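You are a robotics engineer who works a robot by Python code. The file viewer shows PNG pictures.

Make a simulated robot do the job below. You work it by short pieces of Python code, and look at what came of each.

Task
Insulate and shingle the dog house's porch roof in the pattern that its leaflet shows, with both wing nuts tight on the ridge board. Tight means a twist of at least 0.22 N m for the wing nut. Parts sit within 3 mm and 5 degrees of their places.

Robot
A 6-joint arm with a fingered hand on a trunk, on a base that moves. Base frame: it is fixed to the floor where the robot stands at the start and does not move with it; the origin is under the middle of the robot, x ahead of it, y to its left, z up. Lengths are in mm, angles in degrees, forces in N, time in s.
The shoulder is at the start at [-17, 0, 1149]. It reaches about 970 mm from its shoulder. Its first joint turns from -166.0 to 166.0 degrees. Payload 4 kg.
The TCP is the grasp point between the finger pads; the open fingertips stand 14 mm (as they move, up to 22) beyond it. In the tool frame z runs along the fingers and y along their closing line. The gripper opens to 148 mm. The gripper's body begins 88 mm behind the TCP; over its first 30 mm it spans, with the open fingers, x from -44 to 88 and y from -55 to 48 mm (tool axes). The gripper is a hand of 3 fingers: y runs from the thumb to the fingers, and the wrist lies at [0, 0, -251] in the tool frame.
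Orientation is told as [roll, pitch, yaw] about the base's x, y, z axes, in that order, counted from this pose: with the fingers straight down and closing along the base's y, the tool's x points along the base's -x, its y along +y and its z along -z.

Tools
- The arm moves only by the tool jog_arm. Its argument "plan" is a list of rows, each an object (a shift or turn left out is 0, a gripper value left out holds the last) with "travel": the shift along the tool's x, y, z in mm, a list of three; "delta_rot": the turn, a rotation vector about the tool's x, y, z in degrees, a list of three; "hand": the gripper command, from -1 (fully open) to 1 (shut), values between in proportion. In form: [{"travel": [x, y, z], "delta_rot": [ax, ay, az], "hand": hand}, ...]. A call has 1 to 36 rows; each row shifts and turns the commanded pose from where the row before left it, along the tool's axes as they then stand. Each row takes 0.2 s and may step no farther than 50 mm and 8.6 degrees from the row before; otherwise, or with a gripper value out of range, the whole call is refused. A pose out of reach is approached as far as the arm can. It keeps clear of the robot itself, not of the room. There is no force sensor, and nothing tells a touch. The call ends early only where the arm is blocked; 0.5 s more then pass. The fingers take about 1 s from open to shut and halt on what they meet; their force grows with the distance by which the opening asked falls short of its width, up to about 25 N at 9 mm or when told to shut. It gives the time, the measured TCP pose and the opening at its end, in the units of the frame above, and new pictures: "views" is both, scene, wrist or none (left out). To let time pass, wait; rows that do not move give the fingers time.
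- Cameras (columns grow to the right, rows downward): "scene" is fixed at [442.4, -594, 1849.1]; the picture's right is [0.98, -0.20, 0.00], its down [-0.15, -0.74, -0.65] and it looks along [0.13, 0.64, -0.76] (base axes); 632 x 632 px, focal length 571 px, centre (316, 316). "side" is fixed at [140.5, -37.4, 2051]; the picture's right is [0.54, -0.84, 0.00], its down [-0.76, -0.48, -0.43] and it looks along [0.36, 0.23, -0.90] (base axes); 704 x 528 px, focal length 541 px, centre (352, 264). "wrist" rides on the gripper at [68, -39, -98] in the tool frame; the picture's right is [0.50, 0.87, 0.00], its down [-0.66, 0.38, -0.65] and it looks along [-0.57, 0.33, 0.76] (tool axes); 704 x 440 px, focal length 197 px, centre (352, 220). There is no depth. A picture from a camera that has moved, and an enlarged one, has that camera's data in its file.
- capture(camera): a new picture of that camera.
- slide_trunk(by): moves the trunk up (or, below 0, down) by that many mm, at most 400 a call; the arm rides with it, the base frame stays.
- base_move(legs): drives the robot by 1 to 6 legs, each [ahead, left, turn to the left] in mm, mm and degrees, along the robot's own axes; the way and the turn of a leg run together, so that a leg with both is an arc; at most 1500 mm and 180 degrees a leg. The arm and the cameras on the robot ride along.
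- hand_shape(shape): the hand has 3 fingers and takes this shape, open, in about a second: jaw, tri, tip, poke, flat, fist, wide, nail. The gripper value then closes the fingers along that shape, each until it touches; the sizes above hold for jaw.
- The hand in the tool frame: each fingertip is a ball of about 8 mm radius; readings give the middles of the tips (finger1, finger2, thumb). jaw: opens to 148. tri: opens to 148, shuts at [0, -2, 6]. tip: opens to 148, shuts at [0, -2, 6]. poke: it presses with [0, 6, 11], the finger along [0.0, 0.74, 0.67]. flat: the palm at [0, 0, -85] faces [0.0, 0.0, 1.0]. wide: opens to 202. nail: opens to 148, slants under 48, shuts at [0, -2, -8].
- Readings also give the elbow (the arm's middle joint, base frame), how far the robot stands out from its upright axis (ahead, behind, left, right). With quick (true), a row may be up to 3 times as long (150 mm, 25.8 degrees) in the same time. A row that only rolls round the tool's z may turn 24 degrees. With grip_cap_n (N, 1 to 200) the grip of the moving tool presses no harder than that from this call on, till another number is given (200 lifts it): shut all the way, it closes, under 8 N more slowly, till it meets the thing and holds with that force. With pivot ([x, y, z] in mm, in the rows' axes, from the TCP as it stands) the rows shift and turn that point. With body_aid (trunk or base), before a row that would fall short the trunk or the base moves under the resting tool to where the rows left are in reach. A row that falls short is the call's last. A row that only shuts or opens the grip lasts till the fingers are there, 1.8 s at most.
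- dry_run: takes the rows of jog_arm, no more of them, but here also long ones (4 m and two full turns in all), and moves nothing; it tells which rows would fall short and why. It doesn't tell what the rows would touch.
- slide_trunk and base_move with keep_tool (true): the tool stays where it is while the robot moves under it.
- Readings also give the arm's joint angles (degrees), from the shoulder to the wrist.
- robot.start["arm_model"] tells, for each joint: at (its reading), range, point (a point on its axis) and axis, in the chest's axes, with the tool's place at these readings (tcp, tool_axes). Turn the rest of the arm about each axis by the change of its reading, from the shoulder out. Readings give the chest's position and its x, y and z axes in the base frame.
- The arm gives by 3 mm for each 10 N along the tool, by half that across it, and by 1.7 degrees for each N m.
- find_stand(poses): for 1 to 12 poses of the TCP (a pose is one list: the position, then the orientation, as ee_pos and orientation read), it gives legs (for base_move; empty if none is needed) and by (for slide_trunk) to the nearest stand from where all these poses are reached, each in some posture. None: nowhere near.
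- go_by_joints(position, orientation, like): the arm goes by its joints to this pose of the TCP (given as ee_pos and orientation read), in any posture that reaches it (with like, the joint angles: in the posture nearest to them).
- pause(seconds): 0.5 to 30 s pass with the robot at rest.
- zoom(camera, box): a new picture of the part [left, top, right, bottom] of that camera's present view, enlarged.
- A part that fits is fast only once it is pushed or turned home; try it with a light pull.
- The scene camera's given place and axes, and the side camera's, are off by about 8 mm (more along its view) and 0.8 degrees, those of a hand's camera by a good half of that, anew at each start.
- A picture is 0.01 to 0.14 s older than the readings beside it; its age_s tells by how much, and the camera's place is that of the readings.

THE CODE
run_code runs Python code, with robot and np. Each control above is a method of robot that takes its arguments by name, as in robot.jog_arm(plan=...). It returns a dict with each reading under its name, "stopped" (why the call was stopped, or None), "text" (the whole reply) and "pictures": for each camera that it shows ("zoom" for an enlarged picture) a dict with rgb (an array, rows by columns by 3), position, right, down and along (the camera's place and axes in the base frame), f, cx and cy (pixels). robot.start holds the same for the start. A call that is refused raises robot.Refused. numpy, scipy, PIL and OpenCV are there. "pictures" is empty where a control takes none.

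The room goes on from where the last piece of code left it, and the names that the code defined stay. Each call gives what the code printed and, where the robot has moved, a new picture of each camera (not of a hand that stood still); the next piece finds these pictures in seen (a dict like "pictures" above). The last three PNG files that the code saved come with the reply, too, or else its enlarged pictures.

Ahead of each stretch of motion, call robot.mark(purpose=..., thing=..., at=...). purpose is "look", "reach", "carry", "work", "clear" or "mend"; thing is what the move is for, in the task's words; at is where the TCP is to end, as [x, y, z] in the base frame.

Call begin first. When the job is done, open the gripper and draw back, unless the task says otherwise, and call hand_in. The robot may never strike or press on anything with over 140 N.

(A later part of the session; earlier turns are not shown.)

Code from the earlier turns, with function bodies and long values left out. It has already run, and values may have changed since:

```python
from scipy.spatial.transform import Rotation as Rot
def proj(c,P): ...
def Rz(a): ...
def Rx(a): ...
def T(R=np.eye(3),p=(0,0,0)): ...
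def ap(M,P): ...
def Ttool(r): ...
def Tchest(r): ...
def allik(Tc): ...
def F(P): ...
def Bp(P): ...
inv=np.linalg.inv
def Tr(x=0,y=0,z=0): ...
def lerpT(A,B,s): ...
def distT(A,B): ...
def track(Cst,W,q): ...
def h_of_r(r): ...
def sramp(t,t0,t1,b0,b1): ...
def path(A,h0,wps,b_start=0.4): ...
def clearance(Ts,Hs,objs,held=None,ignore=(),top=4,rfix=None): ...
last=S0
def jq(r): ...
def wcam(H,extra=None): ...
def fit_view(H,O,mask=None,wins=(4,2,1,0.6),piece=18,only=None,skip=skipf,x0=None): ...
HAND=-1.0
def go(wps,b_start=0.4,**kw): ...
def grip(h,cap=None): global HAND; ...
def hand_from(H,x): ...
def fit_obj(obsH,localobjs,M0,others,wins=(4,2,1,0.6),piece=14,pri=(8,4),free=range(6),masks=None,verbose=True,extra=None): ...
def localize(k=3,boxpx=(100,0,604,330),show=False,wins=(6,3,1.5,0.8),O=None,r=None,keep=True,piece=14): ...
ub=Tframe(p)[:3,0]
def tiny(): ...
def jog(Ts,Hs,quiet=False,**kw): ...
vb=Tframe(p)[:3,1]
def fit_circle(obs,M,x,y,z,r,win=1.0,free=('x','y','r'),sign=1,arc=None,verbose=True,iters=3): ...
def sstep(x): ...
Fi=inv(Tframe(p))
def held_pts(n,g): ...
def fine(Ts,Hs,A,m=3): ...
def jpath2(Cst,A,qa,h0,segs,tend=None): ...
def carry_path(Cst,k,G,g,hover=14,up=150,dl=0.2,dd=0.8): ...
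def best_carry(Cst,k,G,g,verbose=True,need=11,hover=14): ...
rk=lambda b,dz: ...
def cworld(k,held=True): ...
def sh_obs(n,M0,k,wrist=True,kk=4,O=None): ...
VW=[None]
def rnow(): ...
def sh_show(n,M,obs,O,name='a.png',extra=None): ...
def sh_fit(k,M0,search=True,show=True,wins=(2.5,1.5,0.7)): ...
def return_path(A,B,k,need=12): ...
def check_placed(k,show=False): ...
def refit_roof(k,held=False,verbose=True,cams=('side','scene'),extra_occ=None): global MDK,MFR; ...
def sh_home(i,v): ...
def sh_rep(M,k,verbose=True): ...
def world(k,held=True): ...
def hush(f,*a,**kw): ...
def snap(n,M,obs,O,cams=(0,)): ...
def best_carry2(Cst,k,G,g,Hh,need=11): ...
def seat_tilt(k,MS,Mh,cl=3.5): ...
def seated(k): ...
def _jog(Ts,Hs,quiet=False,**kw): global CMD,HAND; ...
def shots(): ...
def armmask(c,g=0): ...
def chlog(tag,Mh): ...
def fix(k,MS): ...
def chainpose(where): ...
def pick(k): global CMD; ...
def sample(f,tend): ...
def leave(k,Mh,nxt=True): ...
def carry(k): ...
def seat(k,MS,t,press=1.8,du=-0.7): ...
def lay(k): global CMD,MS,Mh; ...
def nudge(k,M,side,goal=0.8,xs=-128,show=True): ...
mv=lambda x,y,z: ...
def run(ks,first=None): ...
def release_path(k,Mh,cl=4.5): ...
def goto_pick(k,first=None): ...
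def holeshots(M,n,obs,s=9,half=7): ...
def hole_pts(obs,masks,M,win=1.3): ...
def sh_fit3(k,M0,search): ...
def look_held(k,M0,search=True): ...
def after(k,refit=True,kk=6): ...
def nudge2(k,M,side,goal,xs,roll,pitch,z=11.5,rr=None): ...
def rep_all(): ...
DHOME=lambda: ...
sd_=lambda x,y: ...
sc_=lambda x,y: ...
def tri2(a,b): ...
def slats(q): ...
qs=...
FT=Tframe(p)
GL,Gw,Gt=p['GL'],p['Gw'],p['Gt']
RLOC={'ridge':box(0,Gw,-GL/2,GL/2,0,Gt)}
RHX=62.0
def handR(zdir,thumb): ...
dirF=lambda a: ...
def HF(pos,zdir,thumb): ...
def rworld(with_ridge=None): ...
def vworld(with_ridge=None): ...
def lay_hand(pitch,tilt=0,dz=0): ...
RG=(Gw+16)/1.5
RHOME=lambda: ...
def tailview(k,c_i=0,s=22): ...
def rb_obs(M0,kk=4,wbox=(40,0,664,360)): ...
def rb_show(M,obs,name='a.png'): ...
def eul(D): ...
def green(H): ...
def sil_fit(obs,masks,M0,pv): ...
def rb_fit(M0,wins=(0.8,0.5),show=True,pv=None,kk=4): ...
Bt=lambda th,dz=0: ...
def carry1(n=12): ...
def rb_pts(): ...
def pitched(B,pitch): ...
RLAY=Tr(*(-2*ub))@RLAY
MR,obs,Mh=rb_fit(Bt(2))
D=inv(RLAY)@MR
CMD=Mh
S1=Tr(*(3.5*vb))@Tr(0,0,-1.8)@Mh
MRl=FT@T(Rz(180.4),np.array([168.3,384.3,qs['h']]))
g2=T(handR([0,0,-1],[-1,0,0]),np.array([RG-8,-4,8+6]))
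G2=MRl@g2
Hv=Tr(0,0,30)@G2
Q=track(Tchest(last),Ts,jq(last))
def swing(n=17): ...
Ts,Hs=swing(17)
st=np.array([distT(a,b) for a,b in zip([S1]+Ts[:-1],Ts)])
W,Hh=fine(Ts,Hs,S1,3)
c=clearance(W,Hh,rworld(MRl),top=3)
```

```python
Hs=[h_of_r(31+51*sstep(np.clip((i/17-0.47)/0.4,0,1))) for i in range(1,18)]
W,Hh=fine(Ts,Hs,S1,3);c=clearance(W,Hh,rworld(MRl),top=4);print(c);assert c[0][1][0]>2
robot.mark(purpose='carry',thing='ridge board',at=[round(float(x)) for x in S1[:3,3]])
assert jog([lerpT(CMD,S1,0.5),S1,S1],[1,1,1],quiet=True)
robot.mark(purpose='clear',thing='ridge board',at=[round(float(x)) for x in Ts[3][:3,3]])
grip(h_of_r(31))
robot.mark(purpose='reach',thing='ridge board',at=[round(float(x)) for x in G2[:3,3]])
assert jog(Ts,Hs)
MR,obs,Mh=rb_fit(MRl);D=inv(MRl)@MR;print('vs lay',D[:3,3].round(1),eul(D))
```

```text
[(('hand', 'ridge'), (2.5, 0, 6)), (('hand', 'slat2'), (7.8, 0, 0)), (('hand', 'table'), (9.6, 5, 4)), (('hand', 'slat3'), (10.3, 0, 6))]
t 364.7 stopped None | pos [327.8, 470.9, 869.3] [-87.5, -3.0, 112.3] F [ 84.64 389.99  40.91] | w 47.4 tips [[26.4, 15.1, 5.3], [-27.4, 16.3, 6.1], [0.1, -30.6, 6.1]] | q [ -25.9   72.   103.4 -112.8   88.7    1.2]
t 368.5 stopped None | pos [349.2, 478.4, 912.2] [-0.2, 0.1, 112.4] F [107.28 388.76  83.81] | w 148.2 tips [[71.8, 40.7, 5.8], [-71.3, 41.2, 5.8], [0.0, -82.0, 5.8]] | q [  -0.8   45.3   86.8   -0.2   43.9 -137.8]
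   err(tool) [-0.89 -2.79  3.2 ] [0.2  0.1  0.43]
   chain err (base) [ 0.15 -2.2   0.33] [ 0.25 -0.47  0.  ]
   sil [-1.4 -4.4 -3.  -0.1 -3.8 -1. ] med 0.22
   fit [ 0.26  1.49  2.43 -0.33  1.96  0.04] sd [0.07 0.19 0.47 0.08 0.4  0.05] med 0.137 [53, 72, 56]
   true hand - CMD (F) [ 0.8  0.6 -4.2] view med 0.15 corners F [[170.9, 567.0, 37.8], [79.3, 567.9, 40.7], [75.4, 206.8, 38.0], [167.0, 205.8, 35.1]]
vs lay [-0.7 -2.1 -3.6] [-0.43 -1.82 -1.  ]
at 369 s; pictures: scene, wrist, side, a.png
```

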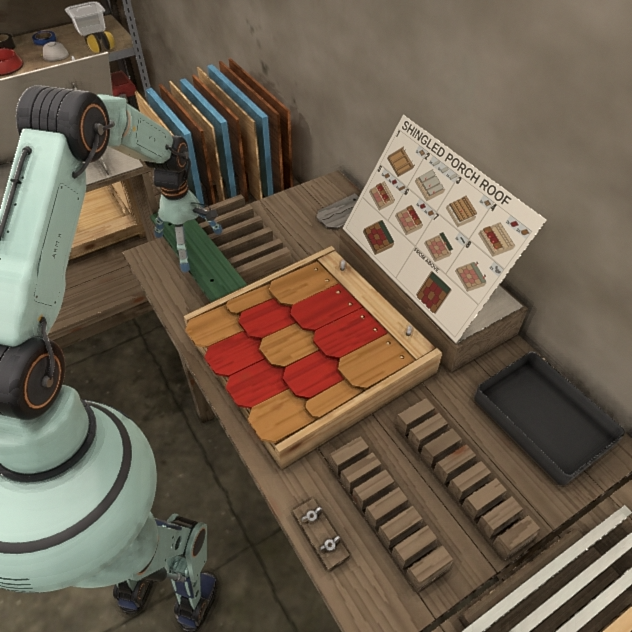

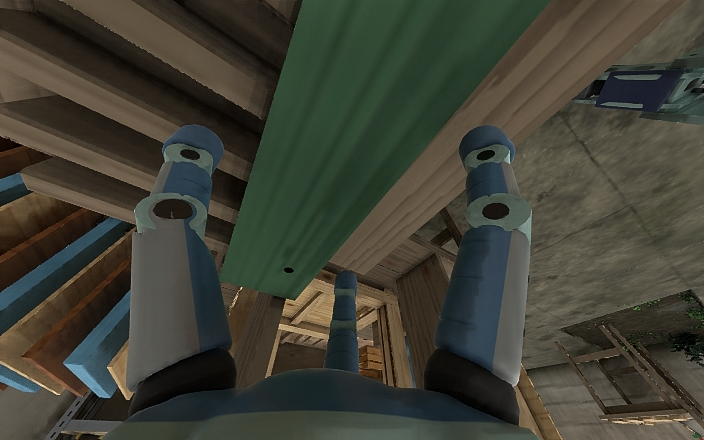

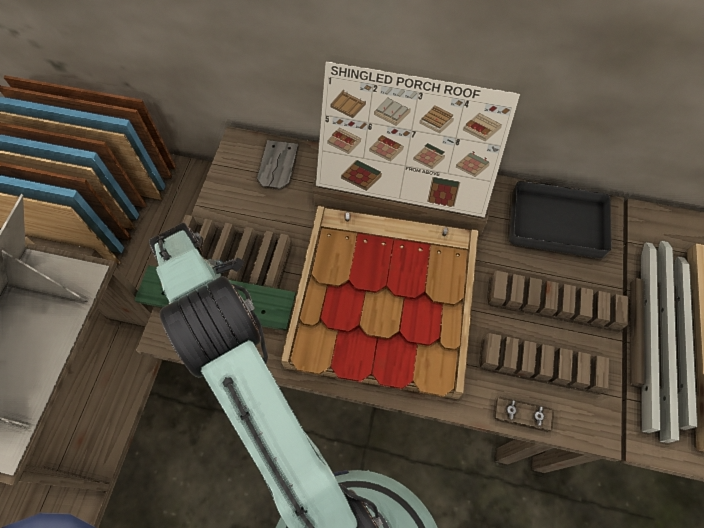

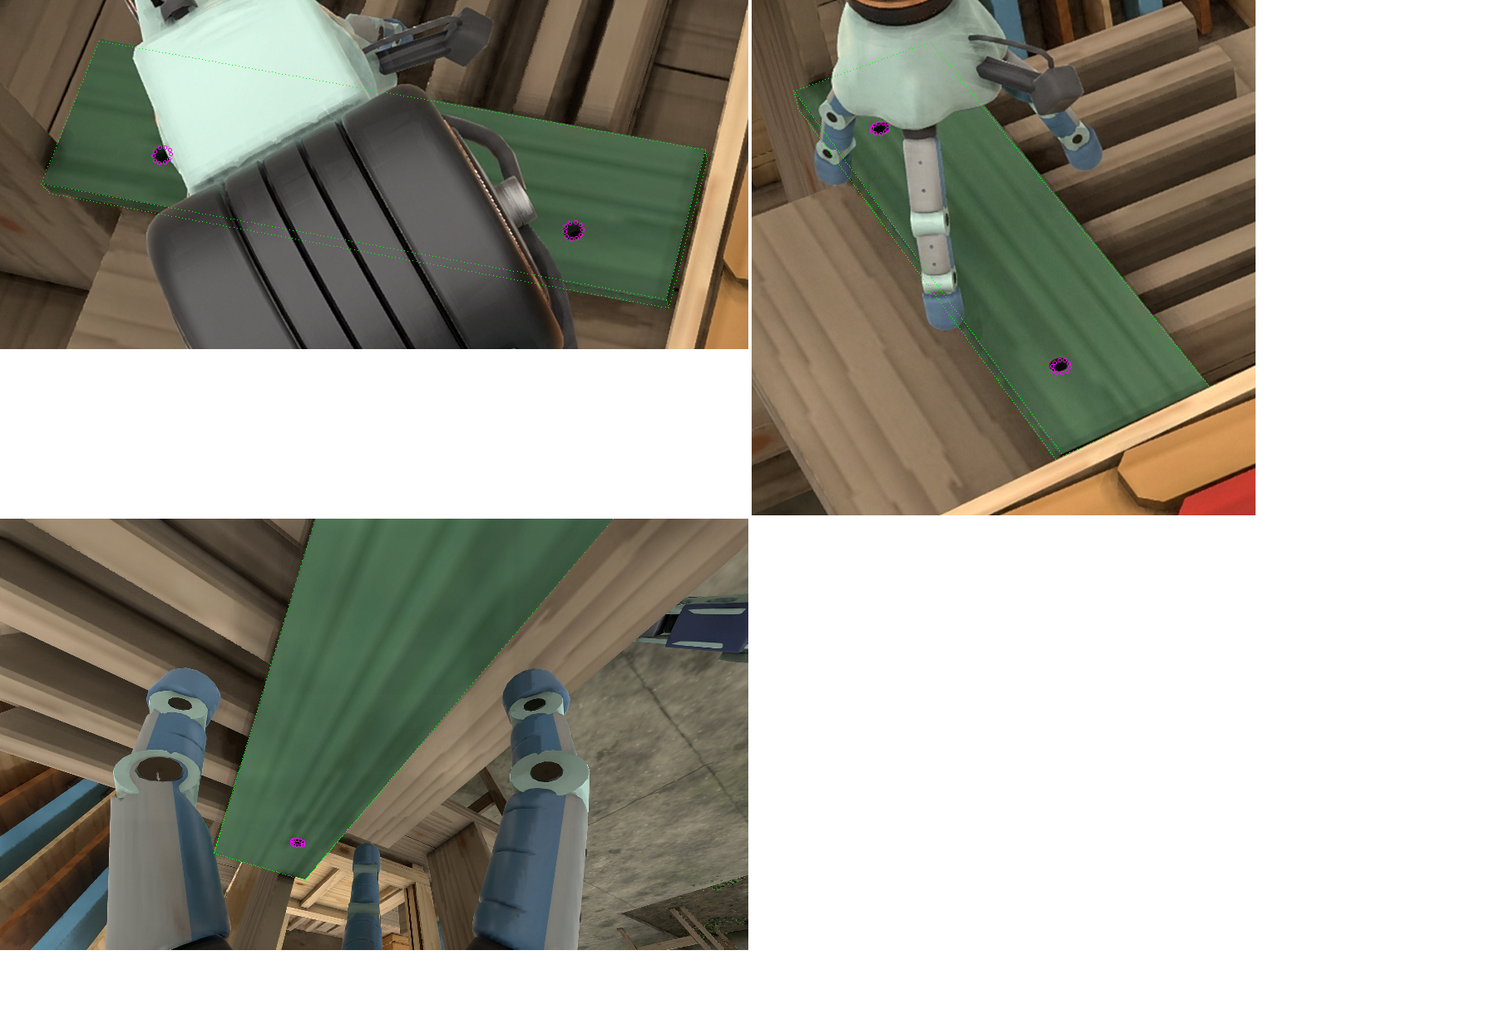

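```python
obs,masks,_=rb_obs(MRl,5)
M0=FT@T(Rz(179.4),np.array([168.8,386.3,qs['h']]))
Mf=fit_obj(obs[:2],RLOC,M0,vworld(),wins=(1.5,0.8,0.5),piece=8,masks=masks[:2],pri=(3,2));print(F(ap(Mf,RLOC['ridge'][:4])).round(1).tolist())
MR=fit_obj(obs[:2],RLOC,M0,vworld(),wins=(1.5,0.8,0.5),piece=8,masks=masks[:2],pri=(3,2),free=(0,1,5));print(F(ap(MR,RLOC['ridge'][:4])).round(1).tolist())
for y in (-120,120):
    for i in (0,1): 
        if not masks[i](proj(obs[i][1],ap(MR,np.array([[RHX,y,Gt]])))): print(y,i,end='');fit_circle(obs[i:i+1],MR,RHX,y,Gt,5,win=1.0,free='xyr')
Ht=localize(O=vworld(MR),r=82,keep=False,boxpx=(0,0,664,360),show=True,wins=(4,2,1,0.6));print('true-read',(F(Ht[:3,3])-F(Ttool(last)[:3,3])).round(1),'true-CMD',(F(Ht[:3,3])-F(CMD[:3,3])).round(1),np.degrees(Rot.from_matrix(Ht[:3,:3]@CMD[:3,:3].T).as_rotvec()).round(2))
```

```text
fit [-0.67  0.51 -0.82 -0.22  0.33 -0.34] sd [0.09 0.1  0.23 0.04 0.14 0.02] med 0.031 [66, 99]
[[172.4, 566.3, 39.9], [80.8, 567.8, 39.4], [74.9, 206.7, 38.0], [166.5, 205.2, 38.5]]
   fit [-0.24  0.93  0.    0.    0.   -0.4 ] sd [0.04 0.06 0.02] med 0.031 [65, 98]
[[172.2, 565.9, 40.0], [80.5, 567.5, 40.0], [74.2, 206.4, 40.0], [165.9, 204.8, 40.0]]
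120 1   circle {'x': 61.85, 'y': 120.05, 'z': 14.04, 'r': 5.03} med 0.004
   view [ 0.3  -0.45  1.94 -0.06  0.07 -0.01] sd [0.09 0.1  0.08 0.04 0.03 0.02] med 0.053 78
true-read [-1.9 -0.2 -2.3] true-CMD [ 0.9  0.7 -2.5] [ 0.    0.03 -0.25]
at 369 s; pictures: a.png
```

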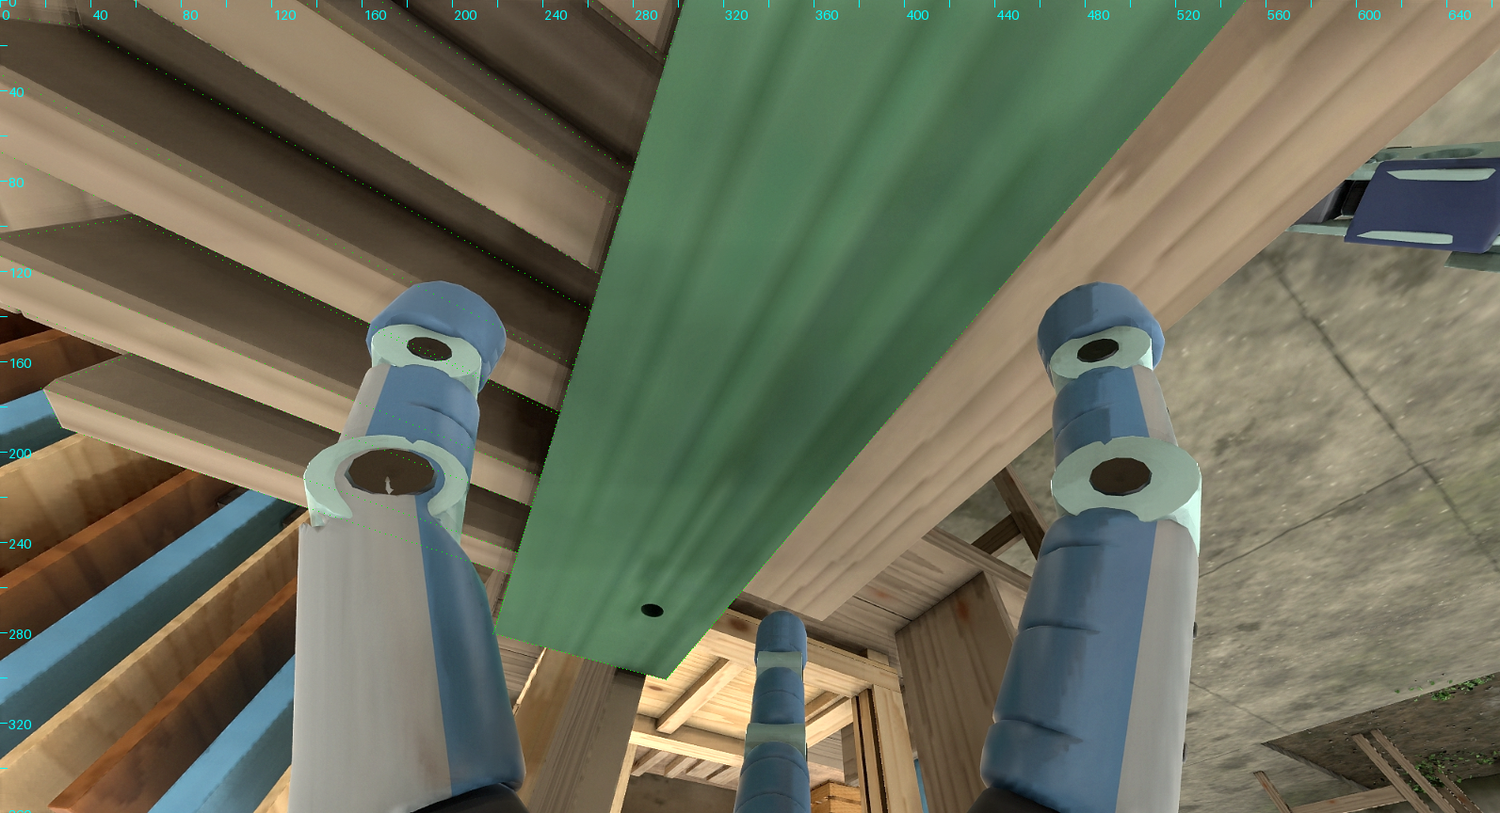

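```python
CMD=Ht
g2=T(handR([0,0,-1],[-1,0,0]),np.array([65.2,-3,7.0+6]));G2=MR@g2;print(F(G2[:3,3]).round(1),F(Ht[:3,3]).round(1))
Ts,Hs=path(CMD,HAND,[dict(T=Tr(0,0,17)@G2,v=50,b=0.25),dict(T=G2,v=55,b=0.25)],b_start=0.25)
W,Hh=fine(Ts,Hs,CMD,3);print(len(Ts),clearance(W,Hh,rworld(MR),top=3))
robot.mark(purpose='reach',thing='ridge board',at=[round(float(x)) for x in G2[:3,3]])
assert jog(Ts,Hs,quiet=True)
Ht=localize(O=vworld(MR),r=82,keep=False,boxpx=(0,0,664,360),wins=(4,2,1,0.6));D=inv(G2)@Ht;print(D[:3,3].round(1),eul(D));tiny()
print('tips in board frame',ap(inv(MR)@Ht,np.array(last['fingertips'])).round(1))
if np.abs(D[:3,3]).max()<2.0:
    CMD=Ht;grip(h_of_r(69),12)
```

```text
[103.9 389.5  53. ] [105.4 388.5  81.5]
5 [(('hand', 'ridge'), (4.2, 14, 7)), (('hand', 'slat2'), (4.4, 14, 12)), (('hand', 'slat3'), (9.7, 13, 13))]
   view [ 0.24  0.5  -0.88 -0.06  0.12  0.02] sd [0.08 0.08 0.08 0.04 0.03 0.02] med 0.029 45
[-0.   0.  -1.1] [-0.08  0.    0.1 ]
tips in board frame [[106.1  68.7   8.4]
 [106.3 -74.4   8.4]
 [-16.8  -2.9   8.2]]
t 371.1 stopped None | pos [346.8, 478.7, 884.0] [0.0, 0.0, 111.2] F [105.18 389.95  55.61] | w 117.9 tips [[51.0, 32.7, 8.2], [-51.0, 32.9, 8.9], [0.0, -70.3, 7.6]] | q [  -1.    48.1   86.6   -0.1   41.3 -136.4]
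at 371 s; pictures: scene, wrist, side, a.png
```

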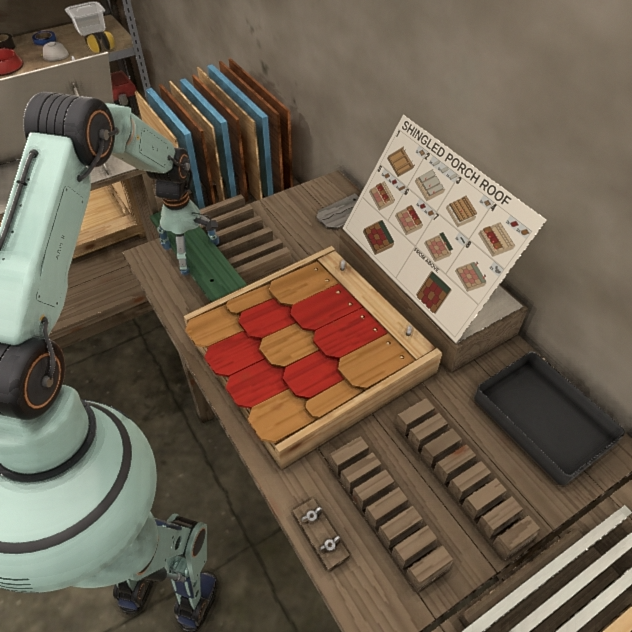

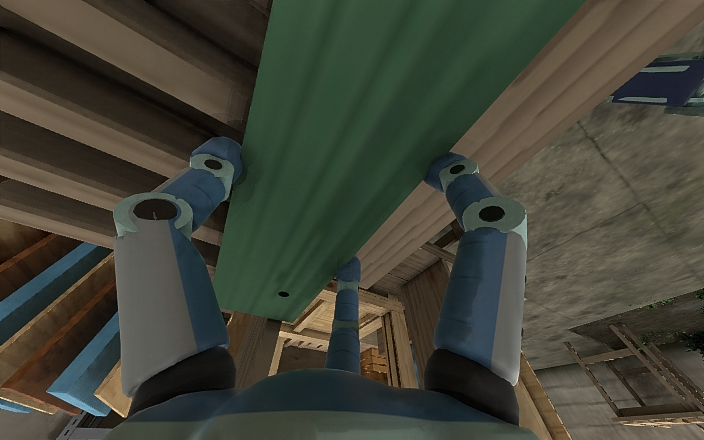

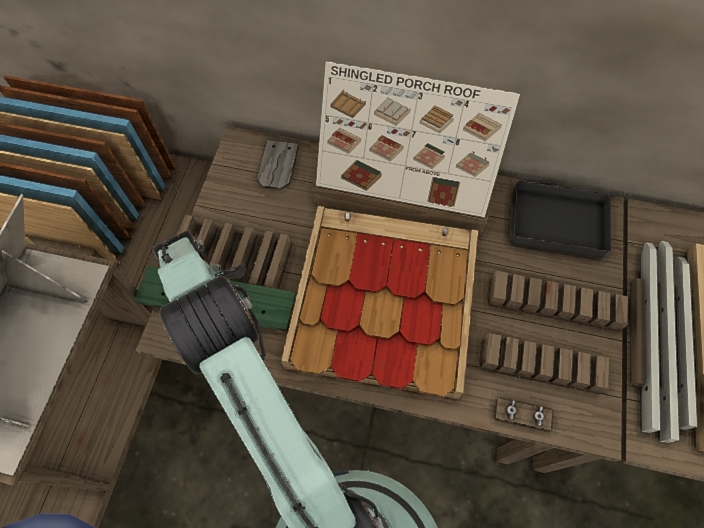

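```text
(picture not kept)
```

```python
Ht=localize(O=vworld(MR),r=rnow(),keep=False,boxpx=(0,0,664,360),wins=(3,1.5,0.6));print((inv(CMD)@Ht)[:3,3].round(1))
gR=inv(MR)@CMD;L1=Tr(0,0,34)@CMD
robot.mark(purpose='carry',thing='ridge board',at=[round(float(x)) for x in (RHOME()@g2)[:3,3]])
assert go([dict(T=L1,v=55,b=0.3)],b_start=0.4)
def rb_fit2(M0,show=True,kk=5,wins=(1.5,0.8,0.5)):
    obs,masks,Mh=rb_obs(M0,kk);M=fit_obj(obs[:2],RLOC,M0,vworld(),wins=wins,piece=8,masks=masks[:2],pri=(4,2))
    H=obs[2][0];hm=masks[2];v=fit_view(H,vworld(M),hm,wins=(3,1.5,0.6),piece=14);Mh=hand_from(H,v['x']);obs[2]=(H,wcam(H,v['x']))
    if show:rb_show(M,obs)
    else:tiny()
    print('   true hand - CMD (F)',(F(Mh[:3,3])-F(CMD[:3,3])).round(1),'view med %.2f'%v['med'],'corners F',F(ap(M,RLOC['ridge'][:4])).round(1).tolist())
    print('   tips in board frame',ap(inv(M)@Mh,np.array(last['fingertips'])).round(1).tolist());return M,obs,Mh,masks
MR,obs,Mh,masks=rb_fit2(L1@inv(gR));D=inv(gR)@inv(MR)@Mh;print('grasp dev',D[:3,3].round(1),eul(D))
```

```text
view [-0.27  0.32 -0.76 -0.02  0.05  0.04] sd [0.08 0.07 0.09 0.03 0.03 0.02] med 0.030 42
[-0.2 -0.4  0.3]
t 372.6 stopped None | pos [346.9, 478.2, 916.7] [-0.1, 0.0, 111.2] F [105.08 389.45  88.31] | w 120.1 tips [[60.3, 34.0, 5.7], [-60.1, 35.3, 6.2], [0.0, -69.4, 5.9]] | q [  -1.    44.6   87.1   -0.2   44.3 -136.3]
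   err(tool) [ 0.06 -1.23  2.84] [ 0.18 -0.    0.13]
   chain err (base) [-0.4  -2.75 -0.7 ] [ 0.3  -0.31 -0.05]
   fit [ 1.57  2.68 -1.17 -0.54  1.37 -0.24] sd [0.23 0.18 0.98 0.21 0.62 0.08] med 0.042 [44, 53]
   true hand - CMD (F) [ 1.1 -0.4 -4.9] view med 0.18 corners F [[171.3, 563.2, 74.6], [79.7, 565.2, 72.4], [71.9, 204.2, 68.9], [163.5, 202.2, 71.1]]
   tips in board frame [[95.8, 55.4, 6.9], [98.3, -64.9, 6.2], [-6.9, -5.9, 4.7]]
grasp dev [-2.2 -2.9  2.2] [-0.96  0.12 -0.66]
at 373 s; pictures: scene, wrist, side, a.png
```

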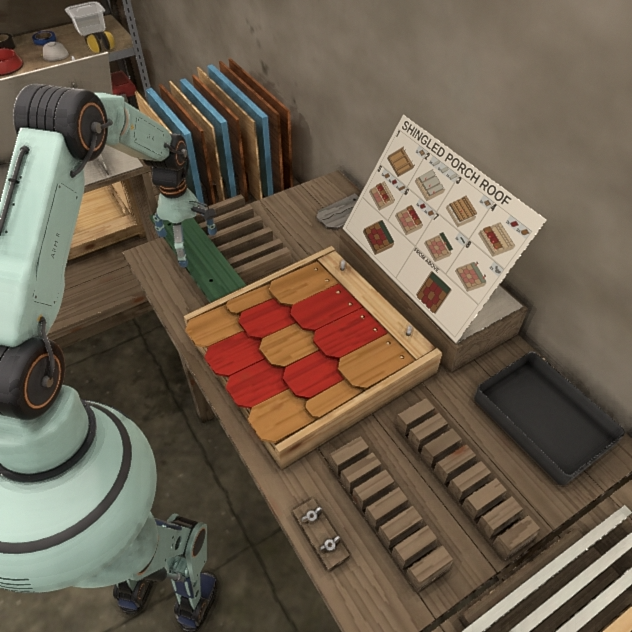

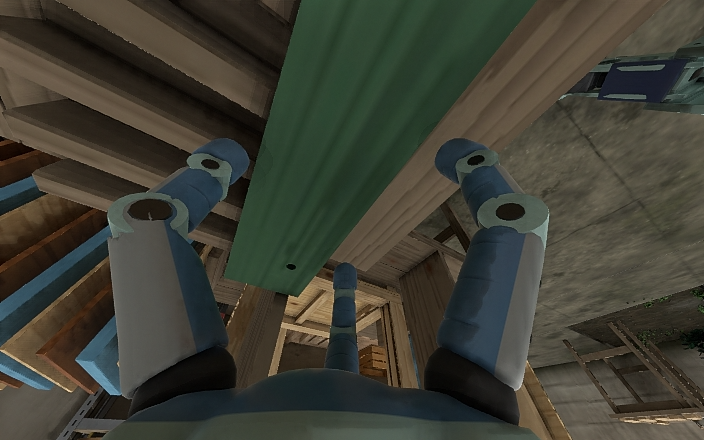

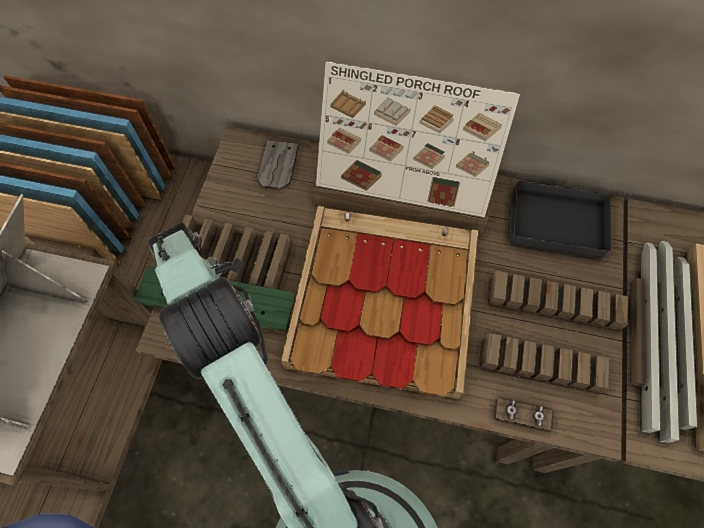

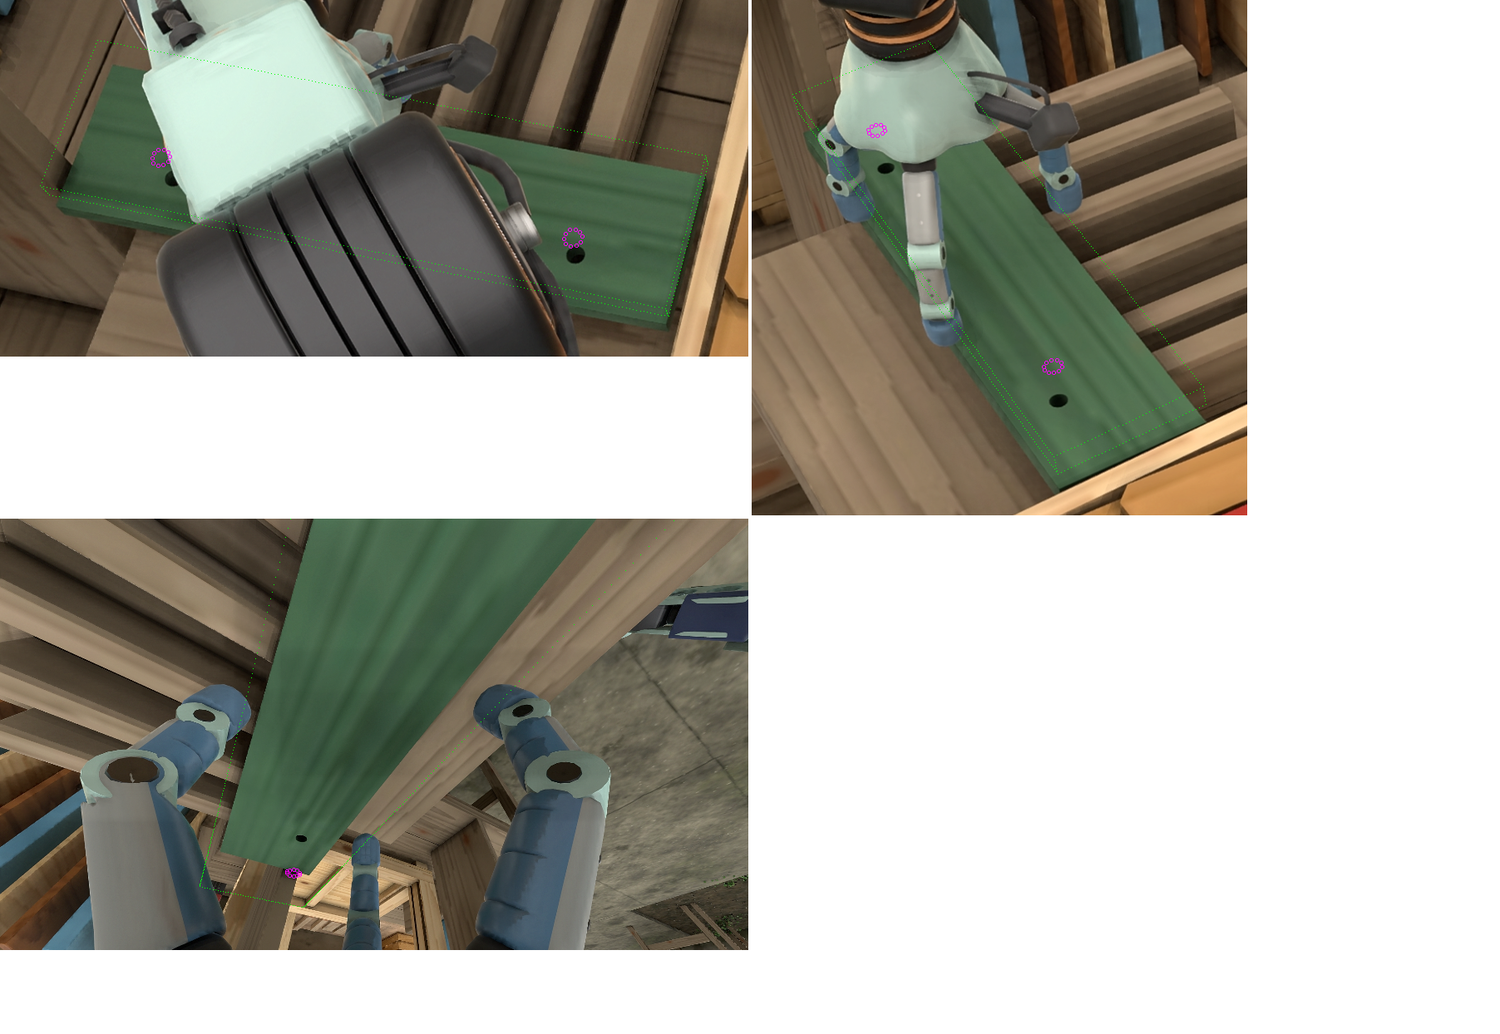

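```python
M0=FT@T(Rz(179.0),np.array([169.0,385.4,qs['h']]));obs,masks,_=rb_obs(M0,5);M0=sil_fit(obs[:2],masks[:2],M0,np.array([Gw/2,0,7.]))
Mf=M0;a=Fi@M0;M0=FT@T(Rz(np.degrees(np.arctan2(a[1,0],a[0,0]))),np.array([a[0,3],a[1,3],qs['h']-0.5]))
MR=fit_obj(obs[:2],RLOC,M0,vworld(),wins=(1.5,0.8,0.5),piece=8,masks=masks[:2],pri=(3,2),free=(0,1,5));print(F(ap(MR,RLOC['ridge'][:4])).round(1).tolist())
Ht=localize(O=vworld(MR),r=69,keep=False,boxpx=(0,0,664,360),wins=(4,2,1,0.6));print('true-CMD',(F(Ht[:3,3])-F(CMD[:3,3])).round(1))
obs[2]=(obs[2][0],obs[2][1]);rb_show(MR,obs[:2])
def tips_of(r): return np.array([[0.866*r,r/2,6],[-0.866*r,r/2,6],[0,-r,6.]])
def g_two(tilt,yc,zc,r=60.5):
    # thumb on the plain edge (x=0), finger 1 on the hole edge; finger 2 over the top face at negative y
    R=handR([0,0,-1],[-np.cos(np.radians(30)),np.sin(np.radians(30)),0]);t=tips_of(r)@R.T
    assert abs(t[0,1]-t[2,1])<0.1 and t[1,1]<0,t
    R=Rx(-tilt)@R;t=tips_of(r)@R.T;return T(R,np.array([Gw/2,yc,zc])-(t[0]+t[2])/2)
g3=g_two(11.5,-9,6.5)
for r in (72,60.5,54): print(r,ap(g3,tips_of(r)).round(1).tolist())
G3=MR@g3;Cst=Tchest(last)
for nm,M in (('pick',G3),('fin',RHOME()@g3),('hov',Tr(0,0,38)@RHOME()@g3)): print(nm,F(M[:3,3]).round(0),[q.round(0).tolist() for q in allik(inv(Cst)@M)])
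print(clearance([G3],[0],rworld(MR),rfix=72),clearance([G3],[0],rworld(),rfix=60));print(clearance([RHOME()@g3],[0],rworld(),rfix=60),clearance([RHOME()@g3],[0],rworld(),rfix=68))
```

```text
sil [ 2.8 -1.   4.6  2.3 -3.1 -1. ] med 0.26
   fit [-1.85 -0.7   0.    0.    0.    0.86] sd [0.04 0.06 0.02] med 0.035 [66, 103]
[[171.5, 566.5, 39.5], [79.9, 568.5, 39.5], [72.1, 207.4, 39.5], [163.7, 205.4, 39.5]]
   view [-0.01 -0.05  0.46 -0.04 -0.04 -0.11] sd [0.08 0.1  0.09 0.04 0.03 0.02] med 0.072 84
true-CMD [-0.4 -0.4 -2. ]
72 [[108.2, -3.4, 5.4], [45.8, -109.2, 26.9], [-16.5, -3.4, 5.4]]
60.5 [[98.2, -9.0, 6.5], [45.8, -97.9, 24.6], [-6.6, -9.0, 6.5]]
54 [[92.6, -12.2, 7.1], [45.8, -91.6, 23.3], [-0.9, -12.2, 7.1]]
pick [123. 424.  58.] [[1.0, 49.0, 86.0, -165.0, -35.0, 59.0], [1.0, 49.0, 86.0, 15.0, 35.0, -121.0]]
fin [361. -38.  76.] [[40.0, 64.0, 52.0, 170.0, -62.0, -144.0], [40.0, 63.0, 52.0, -10.0, 62.0, 36.0]]
hov [361. -38. 114.] [[41.0, 60.0, 52.0, 170.0, -65.0, -145.0], [41.0, 60.0, 52.0, -10.0, 65.0, 35.0]]
[(('hand', 'ridge'), (4.3, 0, 6)), (('hand', 'slat2'), (5.2, 0, 12)), (('hand', 'slat3'), (9.9, 0, 12)), (('hand', 'slat4'), (17.9, 0, 6))] [(('hand', 'slat3'), (4.2, 0, 12)), (('hand', 'slat2'), (6.9, 0, 13)), (('hand', 'slat4'), (15.5, 0, 6)), (('hand', 'slat5'), (24.3, 0, 6))]
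[(('hand', 'onN0'), (-1.3, 0, 12)), (('hand', 'onF1'), (1.5, 0, 12)), (('hand', 'deckR'), (5.1, 0, 0)), (('hand', 'deckB2'), (6.6, 0, 12))] [(('hand', 'onN0'), (-2.6, 0, 12)), (('hand', 'onF1'), (-2.5, 0, 12)), (('hand', 'leaf'), (5.1, 0, 2)), (('hand', 'deckB2'), (5.3, 0, 12))]
at 373 s; pictures: a.png
```

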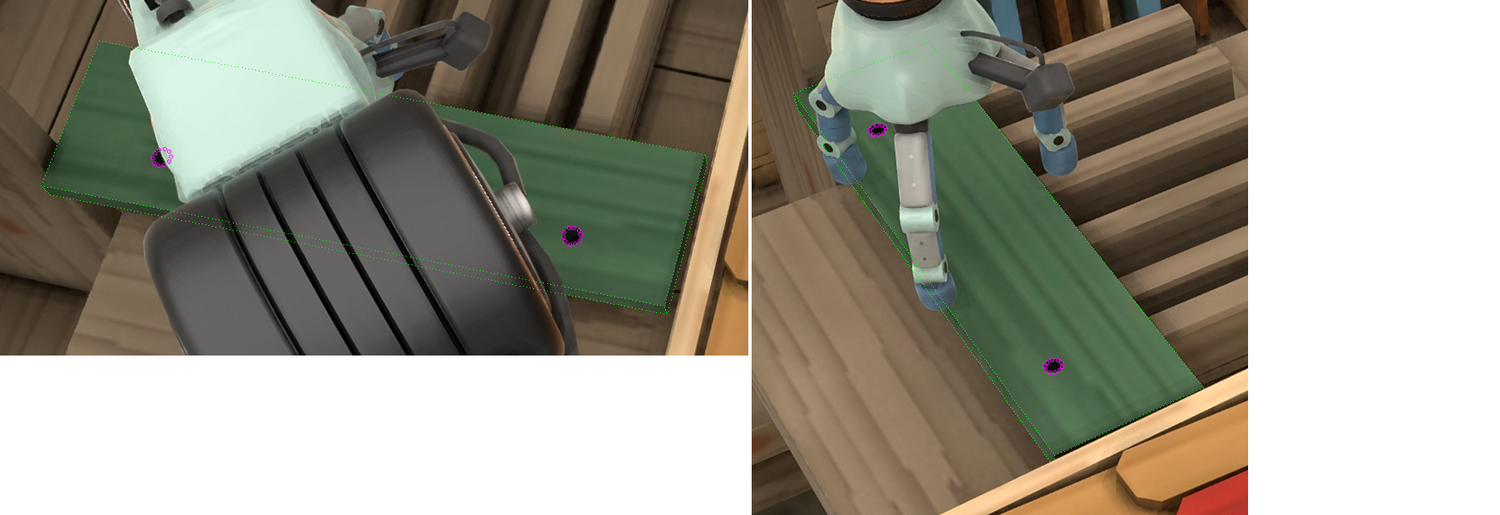

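```python
CMD=Ht;g3=g_two(10.5,-8,7.4);G3=MR@g3
Ts,Hs=path(CMD,HAND,[dict(T=Tr(0,0,22)@G3,v=70,w=36,b=0.25,h=h_of_r(72)),dict(T=G3,v=50,b=0.25)],b_start=0.3)
W,Hh=fine(Ts,Hs,CMD,3);c=clearance(W,Hh,rworld(MR),top=3);print(len(Ts),c);assert c[0][1][0]>2.5
robot.mark(purpose='mend',thing='ridge board',at=[round(float(x)) for x in G3[:3,3]])
assert jog(Ts,Hs,quiet=True)
Ht=localize(O=vworld(MR),r=72,keep=False,boxpx=(0,0,704,360),wins=(4,2,1,0.6));D=inv(G3)@Ht;print(D[:3,3].round(1),eul(D));tiny()
tp=ap(inv(MR)@Ht,np.array(last['fingertips']));print('tips in board frame',tp.round(1))
if abs(tp[0,2]-6.3)<1.6 and abs(tp[2,2]-6.3)<1.6 and abs(tp[0,0]+tp[2,0]-Gw)<4:
    CMD=Ht;grip(h_of_r(54),14)
```

```text
8 [(('hand', 'ridge'), (3.5, 23, 6)), (('hand', 'slat2'), (4.2, 23, 12)), (('hand', 'slat3'), (10.9, 23, 12))]
   view [ 1.69 -0.72  0.86 -0.05  0.05 -0.03] sd [0.09 0.09 0.07 0.03 0.03 0.04] med 0.043 67
[-0.3  0.4 -0.2] [-0.02  0.43  0.14]
tips in board frame [[ 107.3   -3.6    6.9]
 [  45.8 -108.9   25.8]
 [ -16.1   -3.     7.8]]
t 375.9 stopped None | pos [352.8, 516.4, 889.5] [5.5, -9.0, 80.7] F [125.11 422.51  61.11] | w 88.7 tips [[46.6, 29.3, 5.8], [-30.7, 18.3, 4.1], [-0.1, -61.3, 5.5]] | q [   1.1   48.7   85.    13.7   36.3 -119.2]
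at 376 s; pictures: scene, wrist, side, a.png
```

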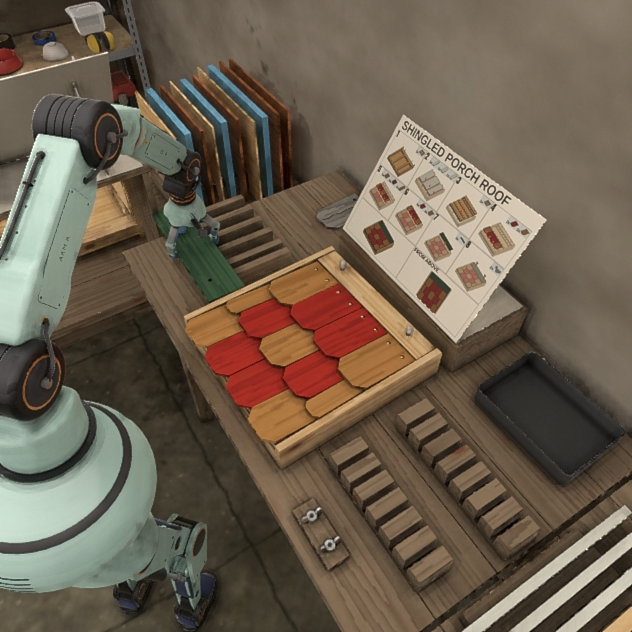

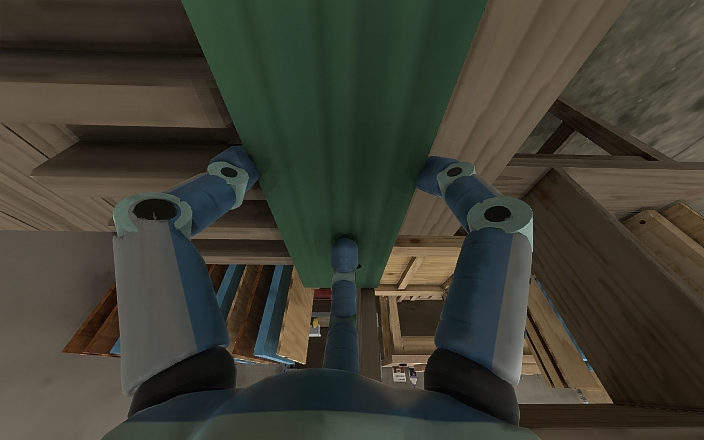

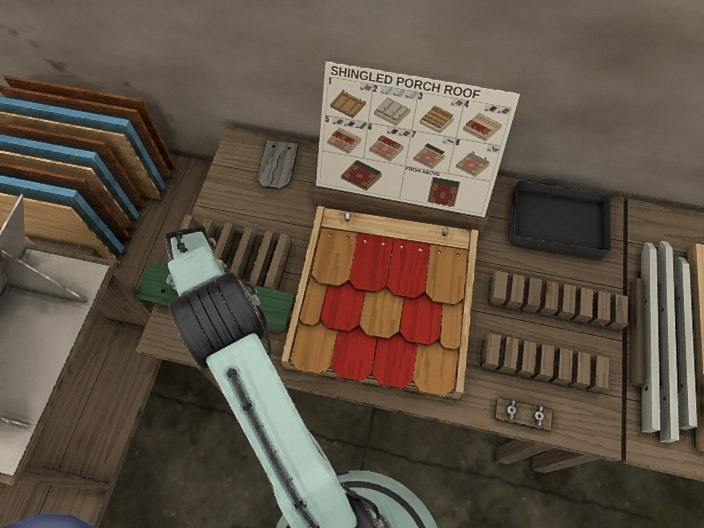

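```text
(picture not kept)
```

```python
def rb_fit3(M0,flat=False,show=True,kk=5,sil=True):
    obs,masks,Mh=rb_obs(M0,kk,wbox=(0,0,704,360))
    if sil:M0=sil_fit(obs,masks,M0,np.array([Gw/2,0,7.]))
    M=fit_obj(obs,RLOC,M0,vworld(),wins=(1.2,0.7,0.5),piece=8,masks=masks,pri=(3,2))
    if show:rb_show(M,obs)
    else:tiny()
    print('   true hand - CMD (F)',(F(Mh[:3,3])-F(CMD[:3,3])).round(1),'view sd',np.round(VW[0]['sd'],2),'med %.2f'%VW[0]['med'],'\n   corners F',F(ap(M,RLOC['ridge'][:4])).round(1).tolist())
    print('   tips in board frame',ap(inv(M)@Mh,np.array(last['fingertips'])).round(1).tolist());return M,obs,Mh,masks
M1,obs,Mh,masks=rb_fit3(MR)
```

```text
sil [-2.2 -3.7  0.8  0.9 -2.9 -2. ] med 0.21
   fit [ 0.51  1.62  1.74 -0.74  1.77  0.28] sd [0.03 0.07 0.1  0.04 0.11 0.02] med 0.057 [71, 111, 54]
   true hand - CMD (F) [-0.7 -1.9  1.4] view sd [1.06 0.42 0.52 0.11 0.22 0.08] med 0.04 
   corners F [[178.4, 566.7, 39.2], [86.8, 571.5, 41.0], [67.9, 210.8, 42.2], [159.4, 206.0, 40.4]]
   tips in board frame [[97.1, -7.4, 8.2], [51.1, -69.1, 21.8], [-4.9, -6.0, 9.1]]
at 376 s; pictures: a.png
```

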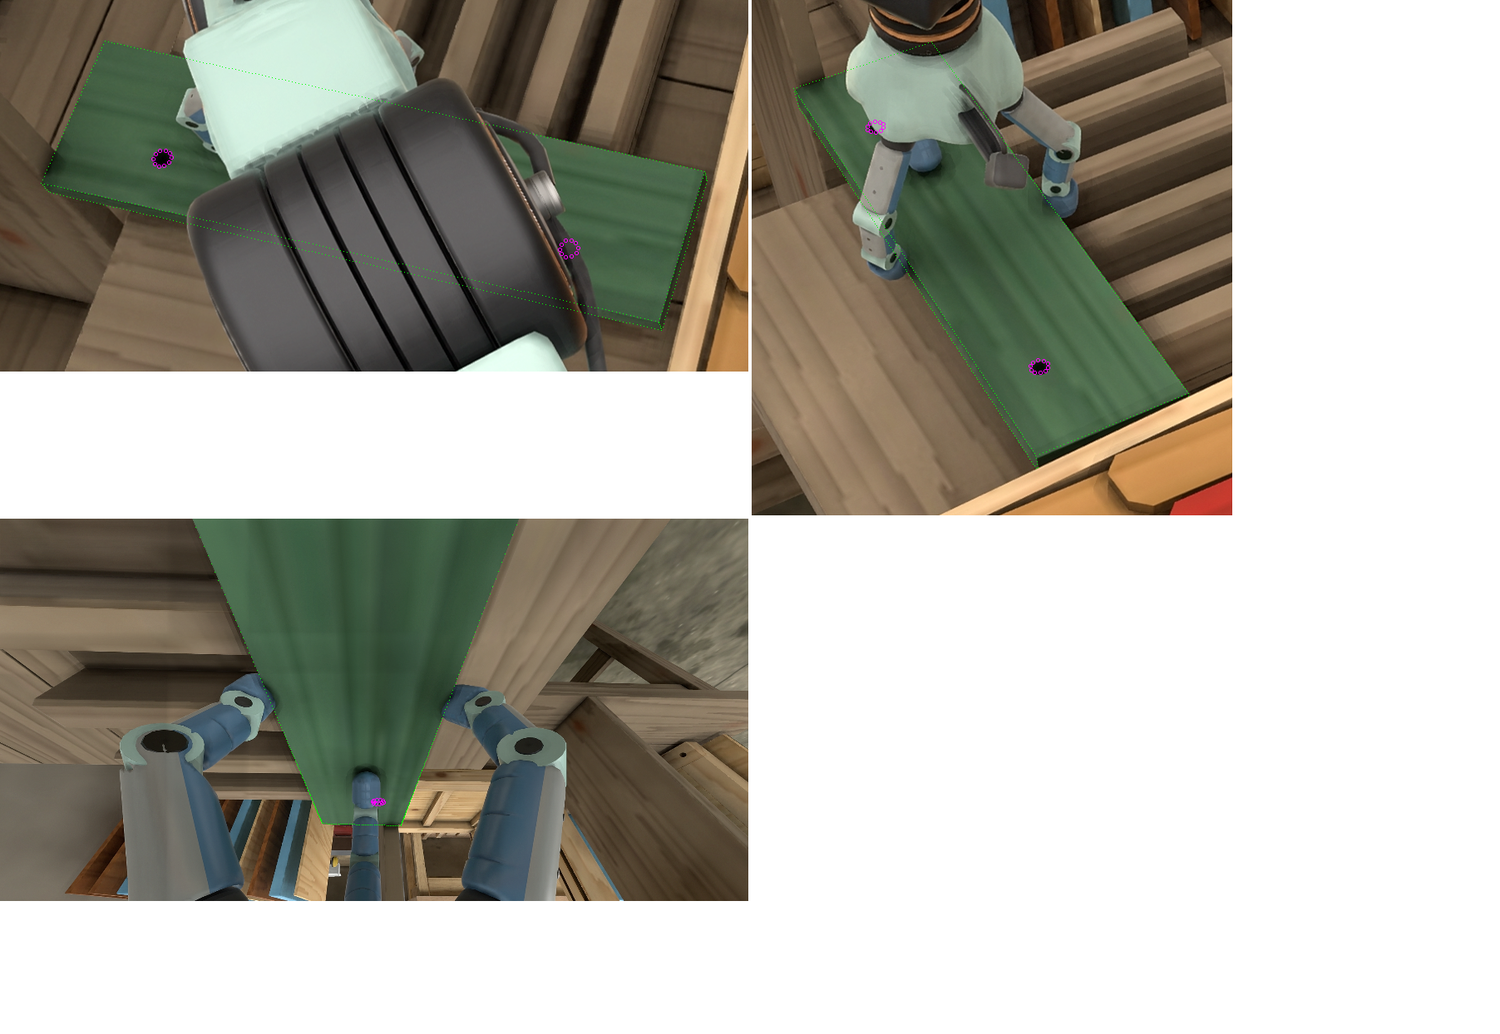

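```python
gR=inv(M1)@Mh;CMD=Mh
L0=Tr(*(-4*vb))@Tr(0,0,2)@CMD;L1=Tr(*(-4*vb))@Tr(0,0,18)@CMD
robot.mark(purpose='carry',thing='ridge board',at=[round(float(x)) for x in (RHOME()@gR)[:3,3]])
assert go([dict(T=L0,v=20,b=0.2),dict(T=L1,v=35,b=0.3)],b_start=0.2)
MR,obs,Mh,masks=rb_fit3(L1@inv(gR));D=inv(gR)@inv(MR)@Mh;print('grasp dev',D[:3,3].round(1),eul(D))
```

```text
t 377.4 stopped None | pos [353.3, 515.4, 908.4] [5.5, -9.0, 80.5] F [125.19 421.4   80.01] | w 92.5 tips [[47.4, 30.3, 6.2], [-41.1, 24.2, 5.0], [0.1, -62.8, 5.5]] | q [   1.4   46.6   85.5   13.4   37.8 -118.8]
   err(tool) [-4.61 -1.31  1.56] [ 0.03 -0.18  0.39]
   chain err (base) [ 0.01 -0.63  1.19] [ 0.32 -0.12 -0.19]
   sil [-1.3 -1.4  1.  -0.  -2.1  0. ] med 0.21
   fit [-0.12  0.08  0.76 -0.68  1.91  0.32] sd [0.11 0.18 0.24 0.07 0.24 0.04] med 0.133 [73, 123, 48]
   true hand - CMD (F) [0.1 2.1 0.7] view sd [1.13 0.61 0.64 0.12 0.24 0.13] med 0.05 
   corners F [[178.6, 564.0, 59.5], [87.0, 568.3, 61.7], [70.1, 207.5, 58.2], [161.7, 203.3, 56.1]]
   tips in board frame [[99.6, -8.9, 8.1], [52.1, -82.4, 22.5], [-4.8, -5.7, 9.7]]
grasp dev [-0.7  1.5  0.1] [0.68 0.69 0.52]
at 377 s; pictures: scene, wrist, side, a.png
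```

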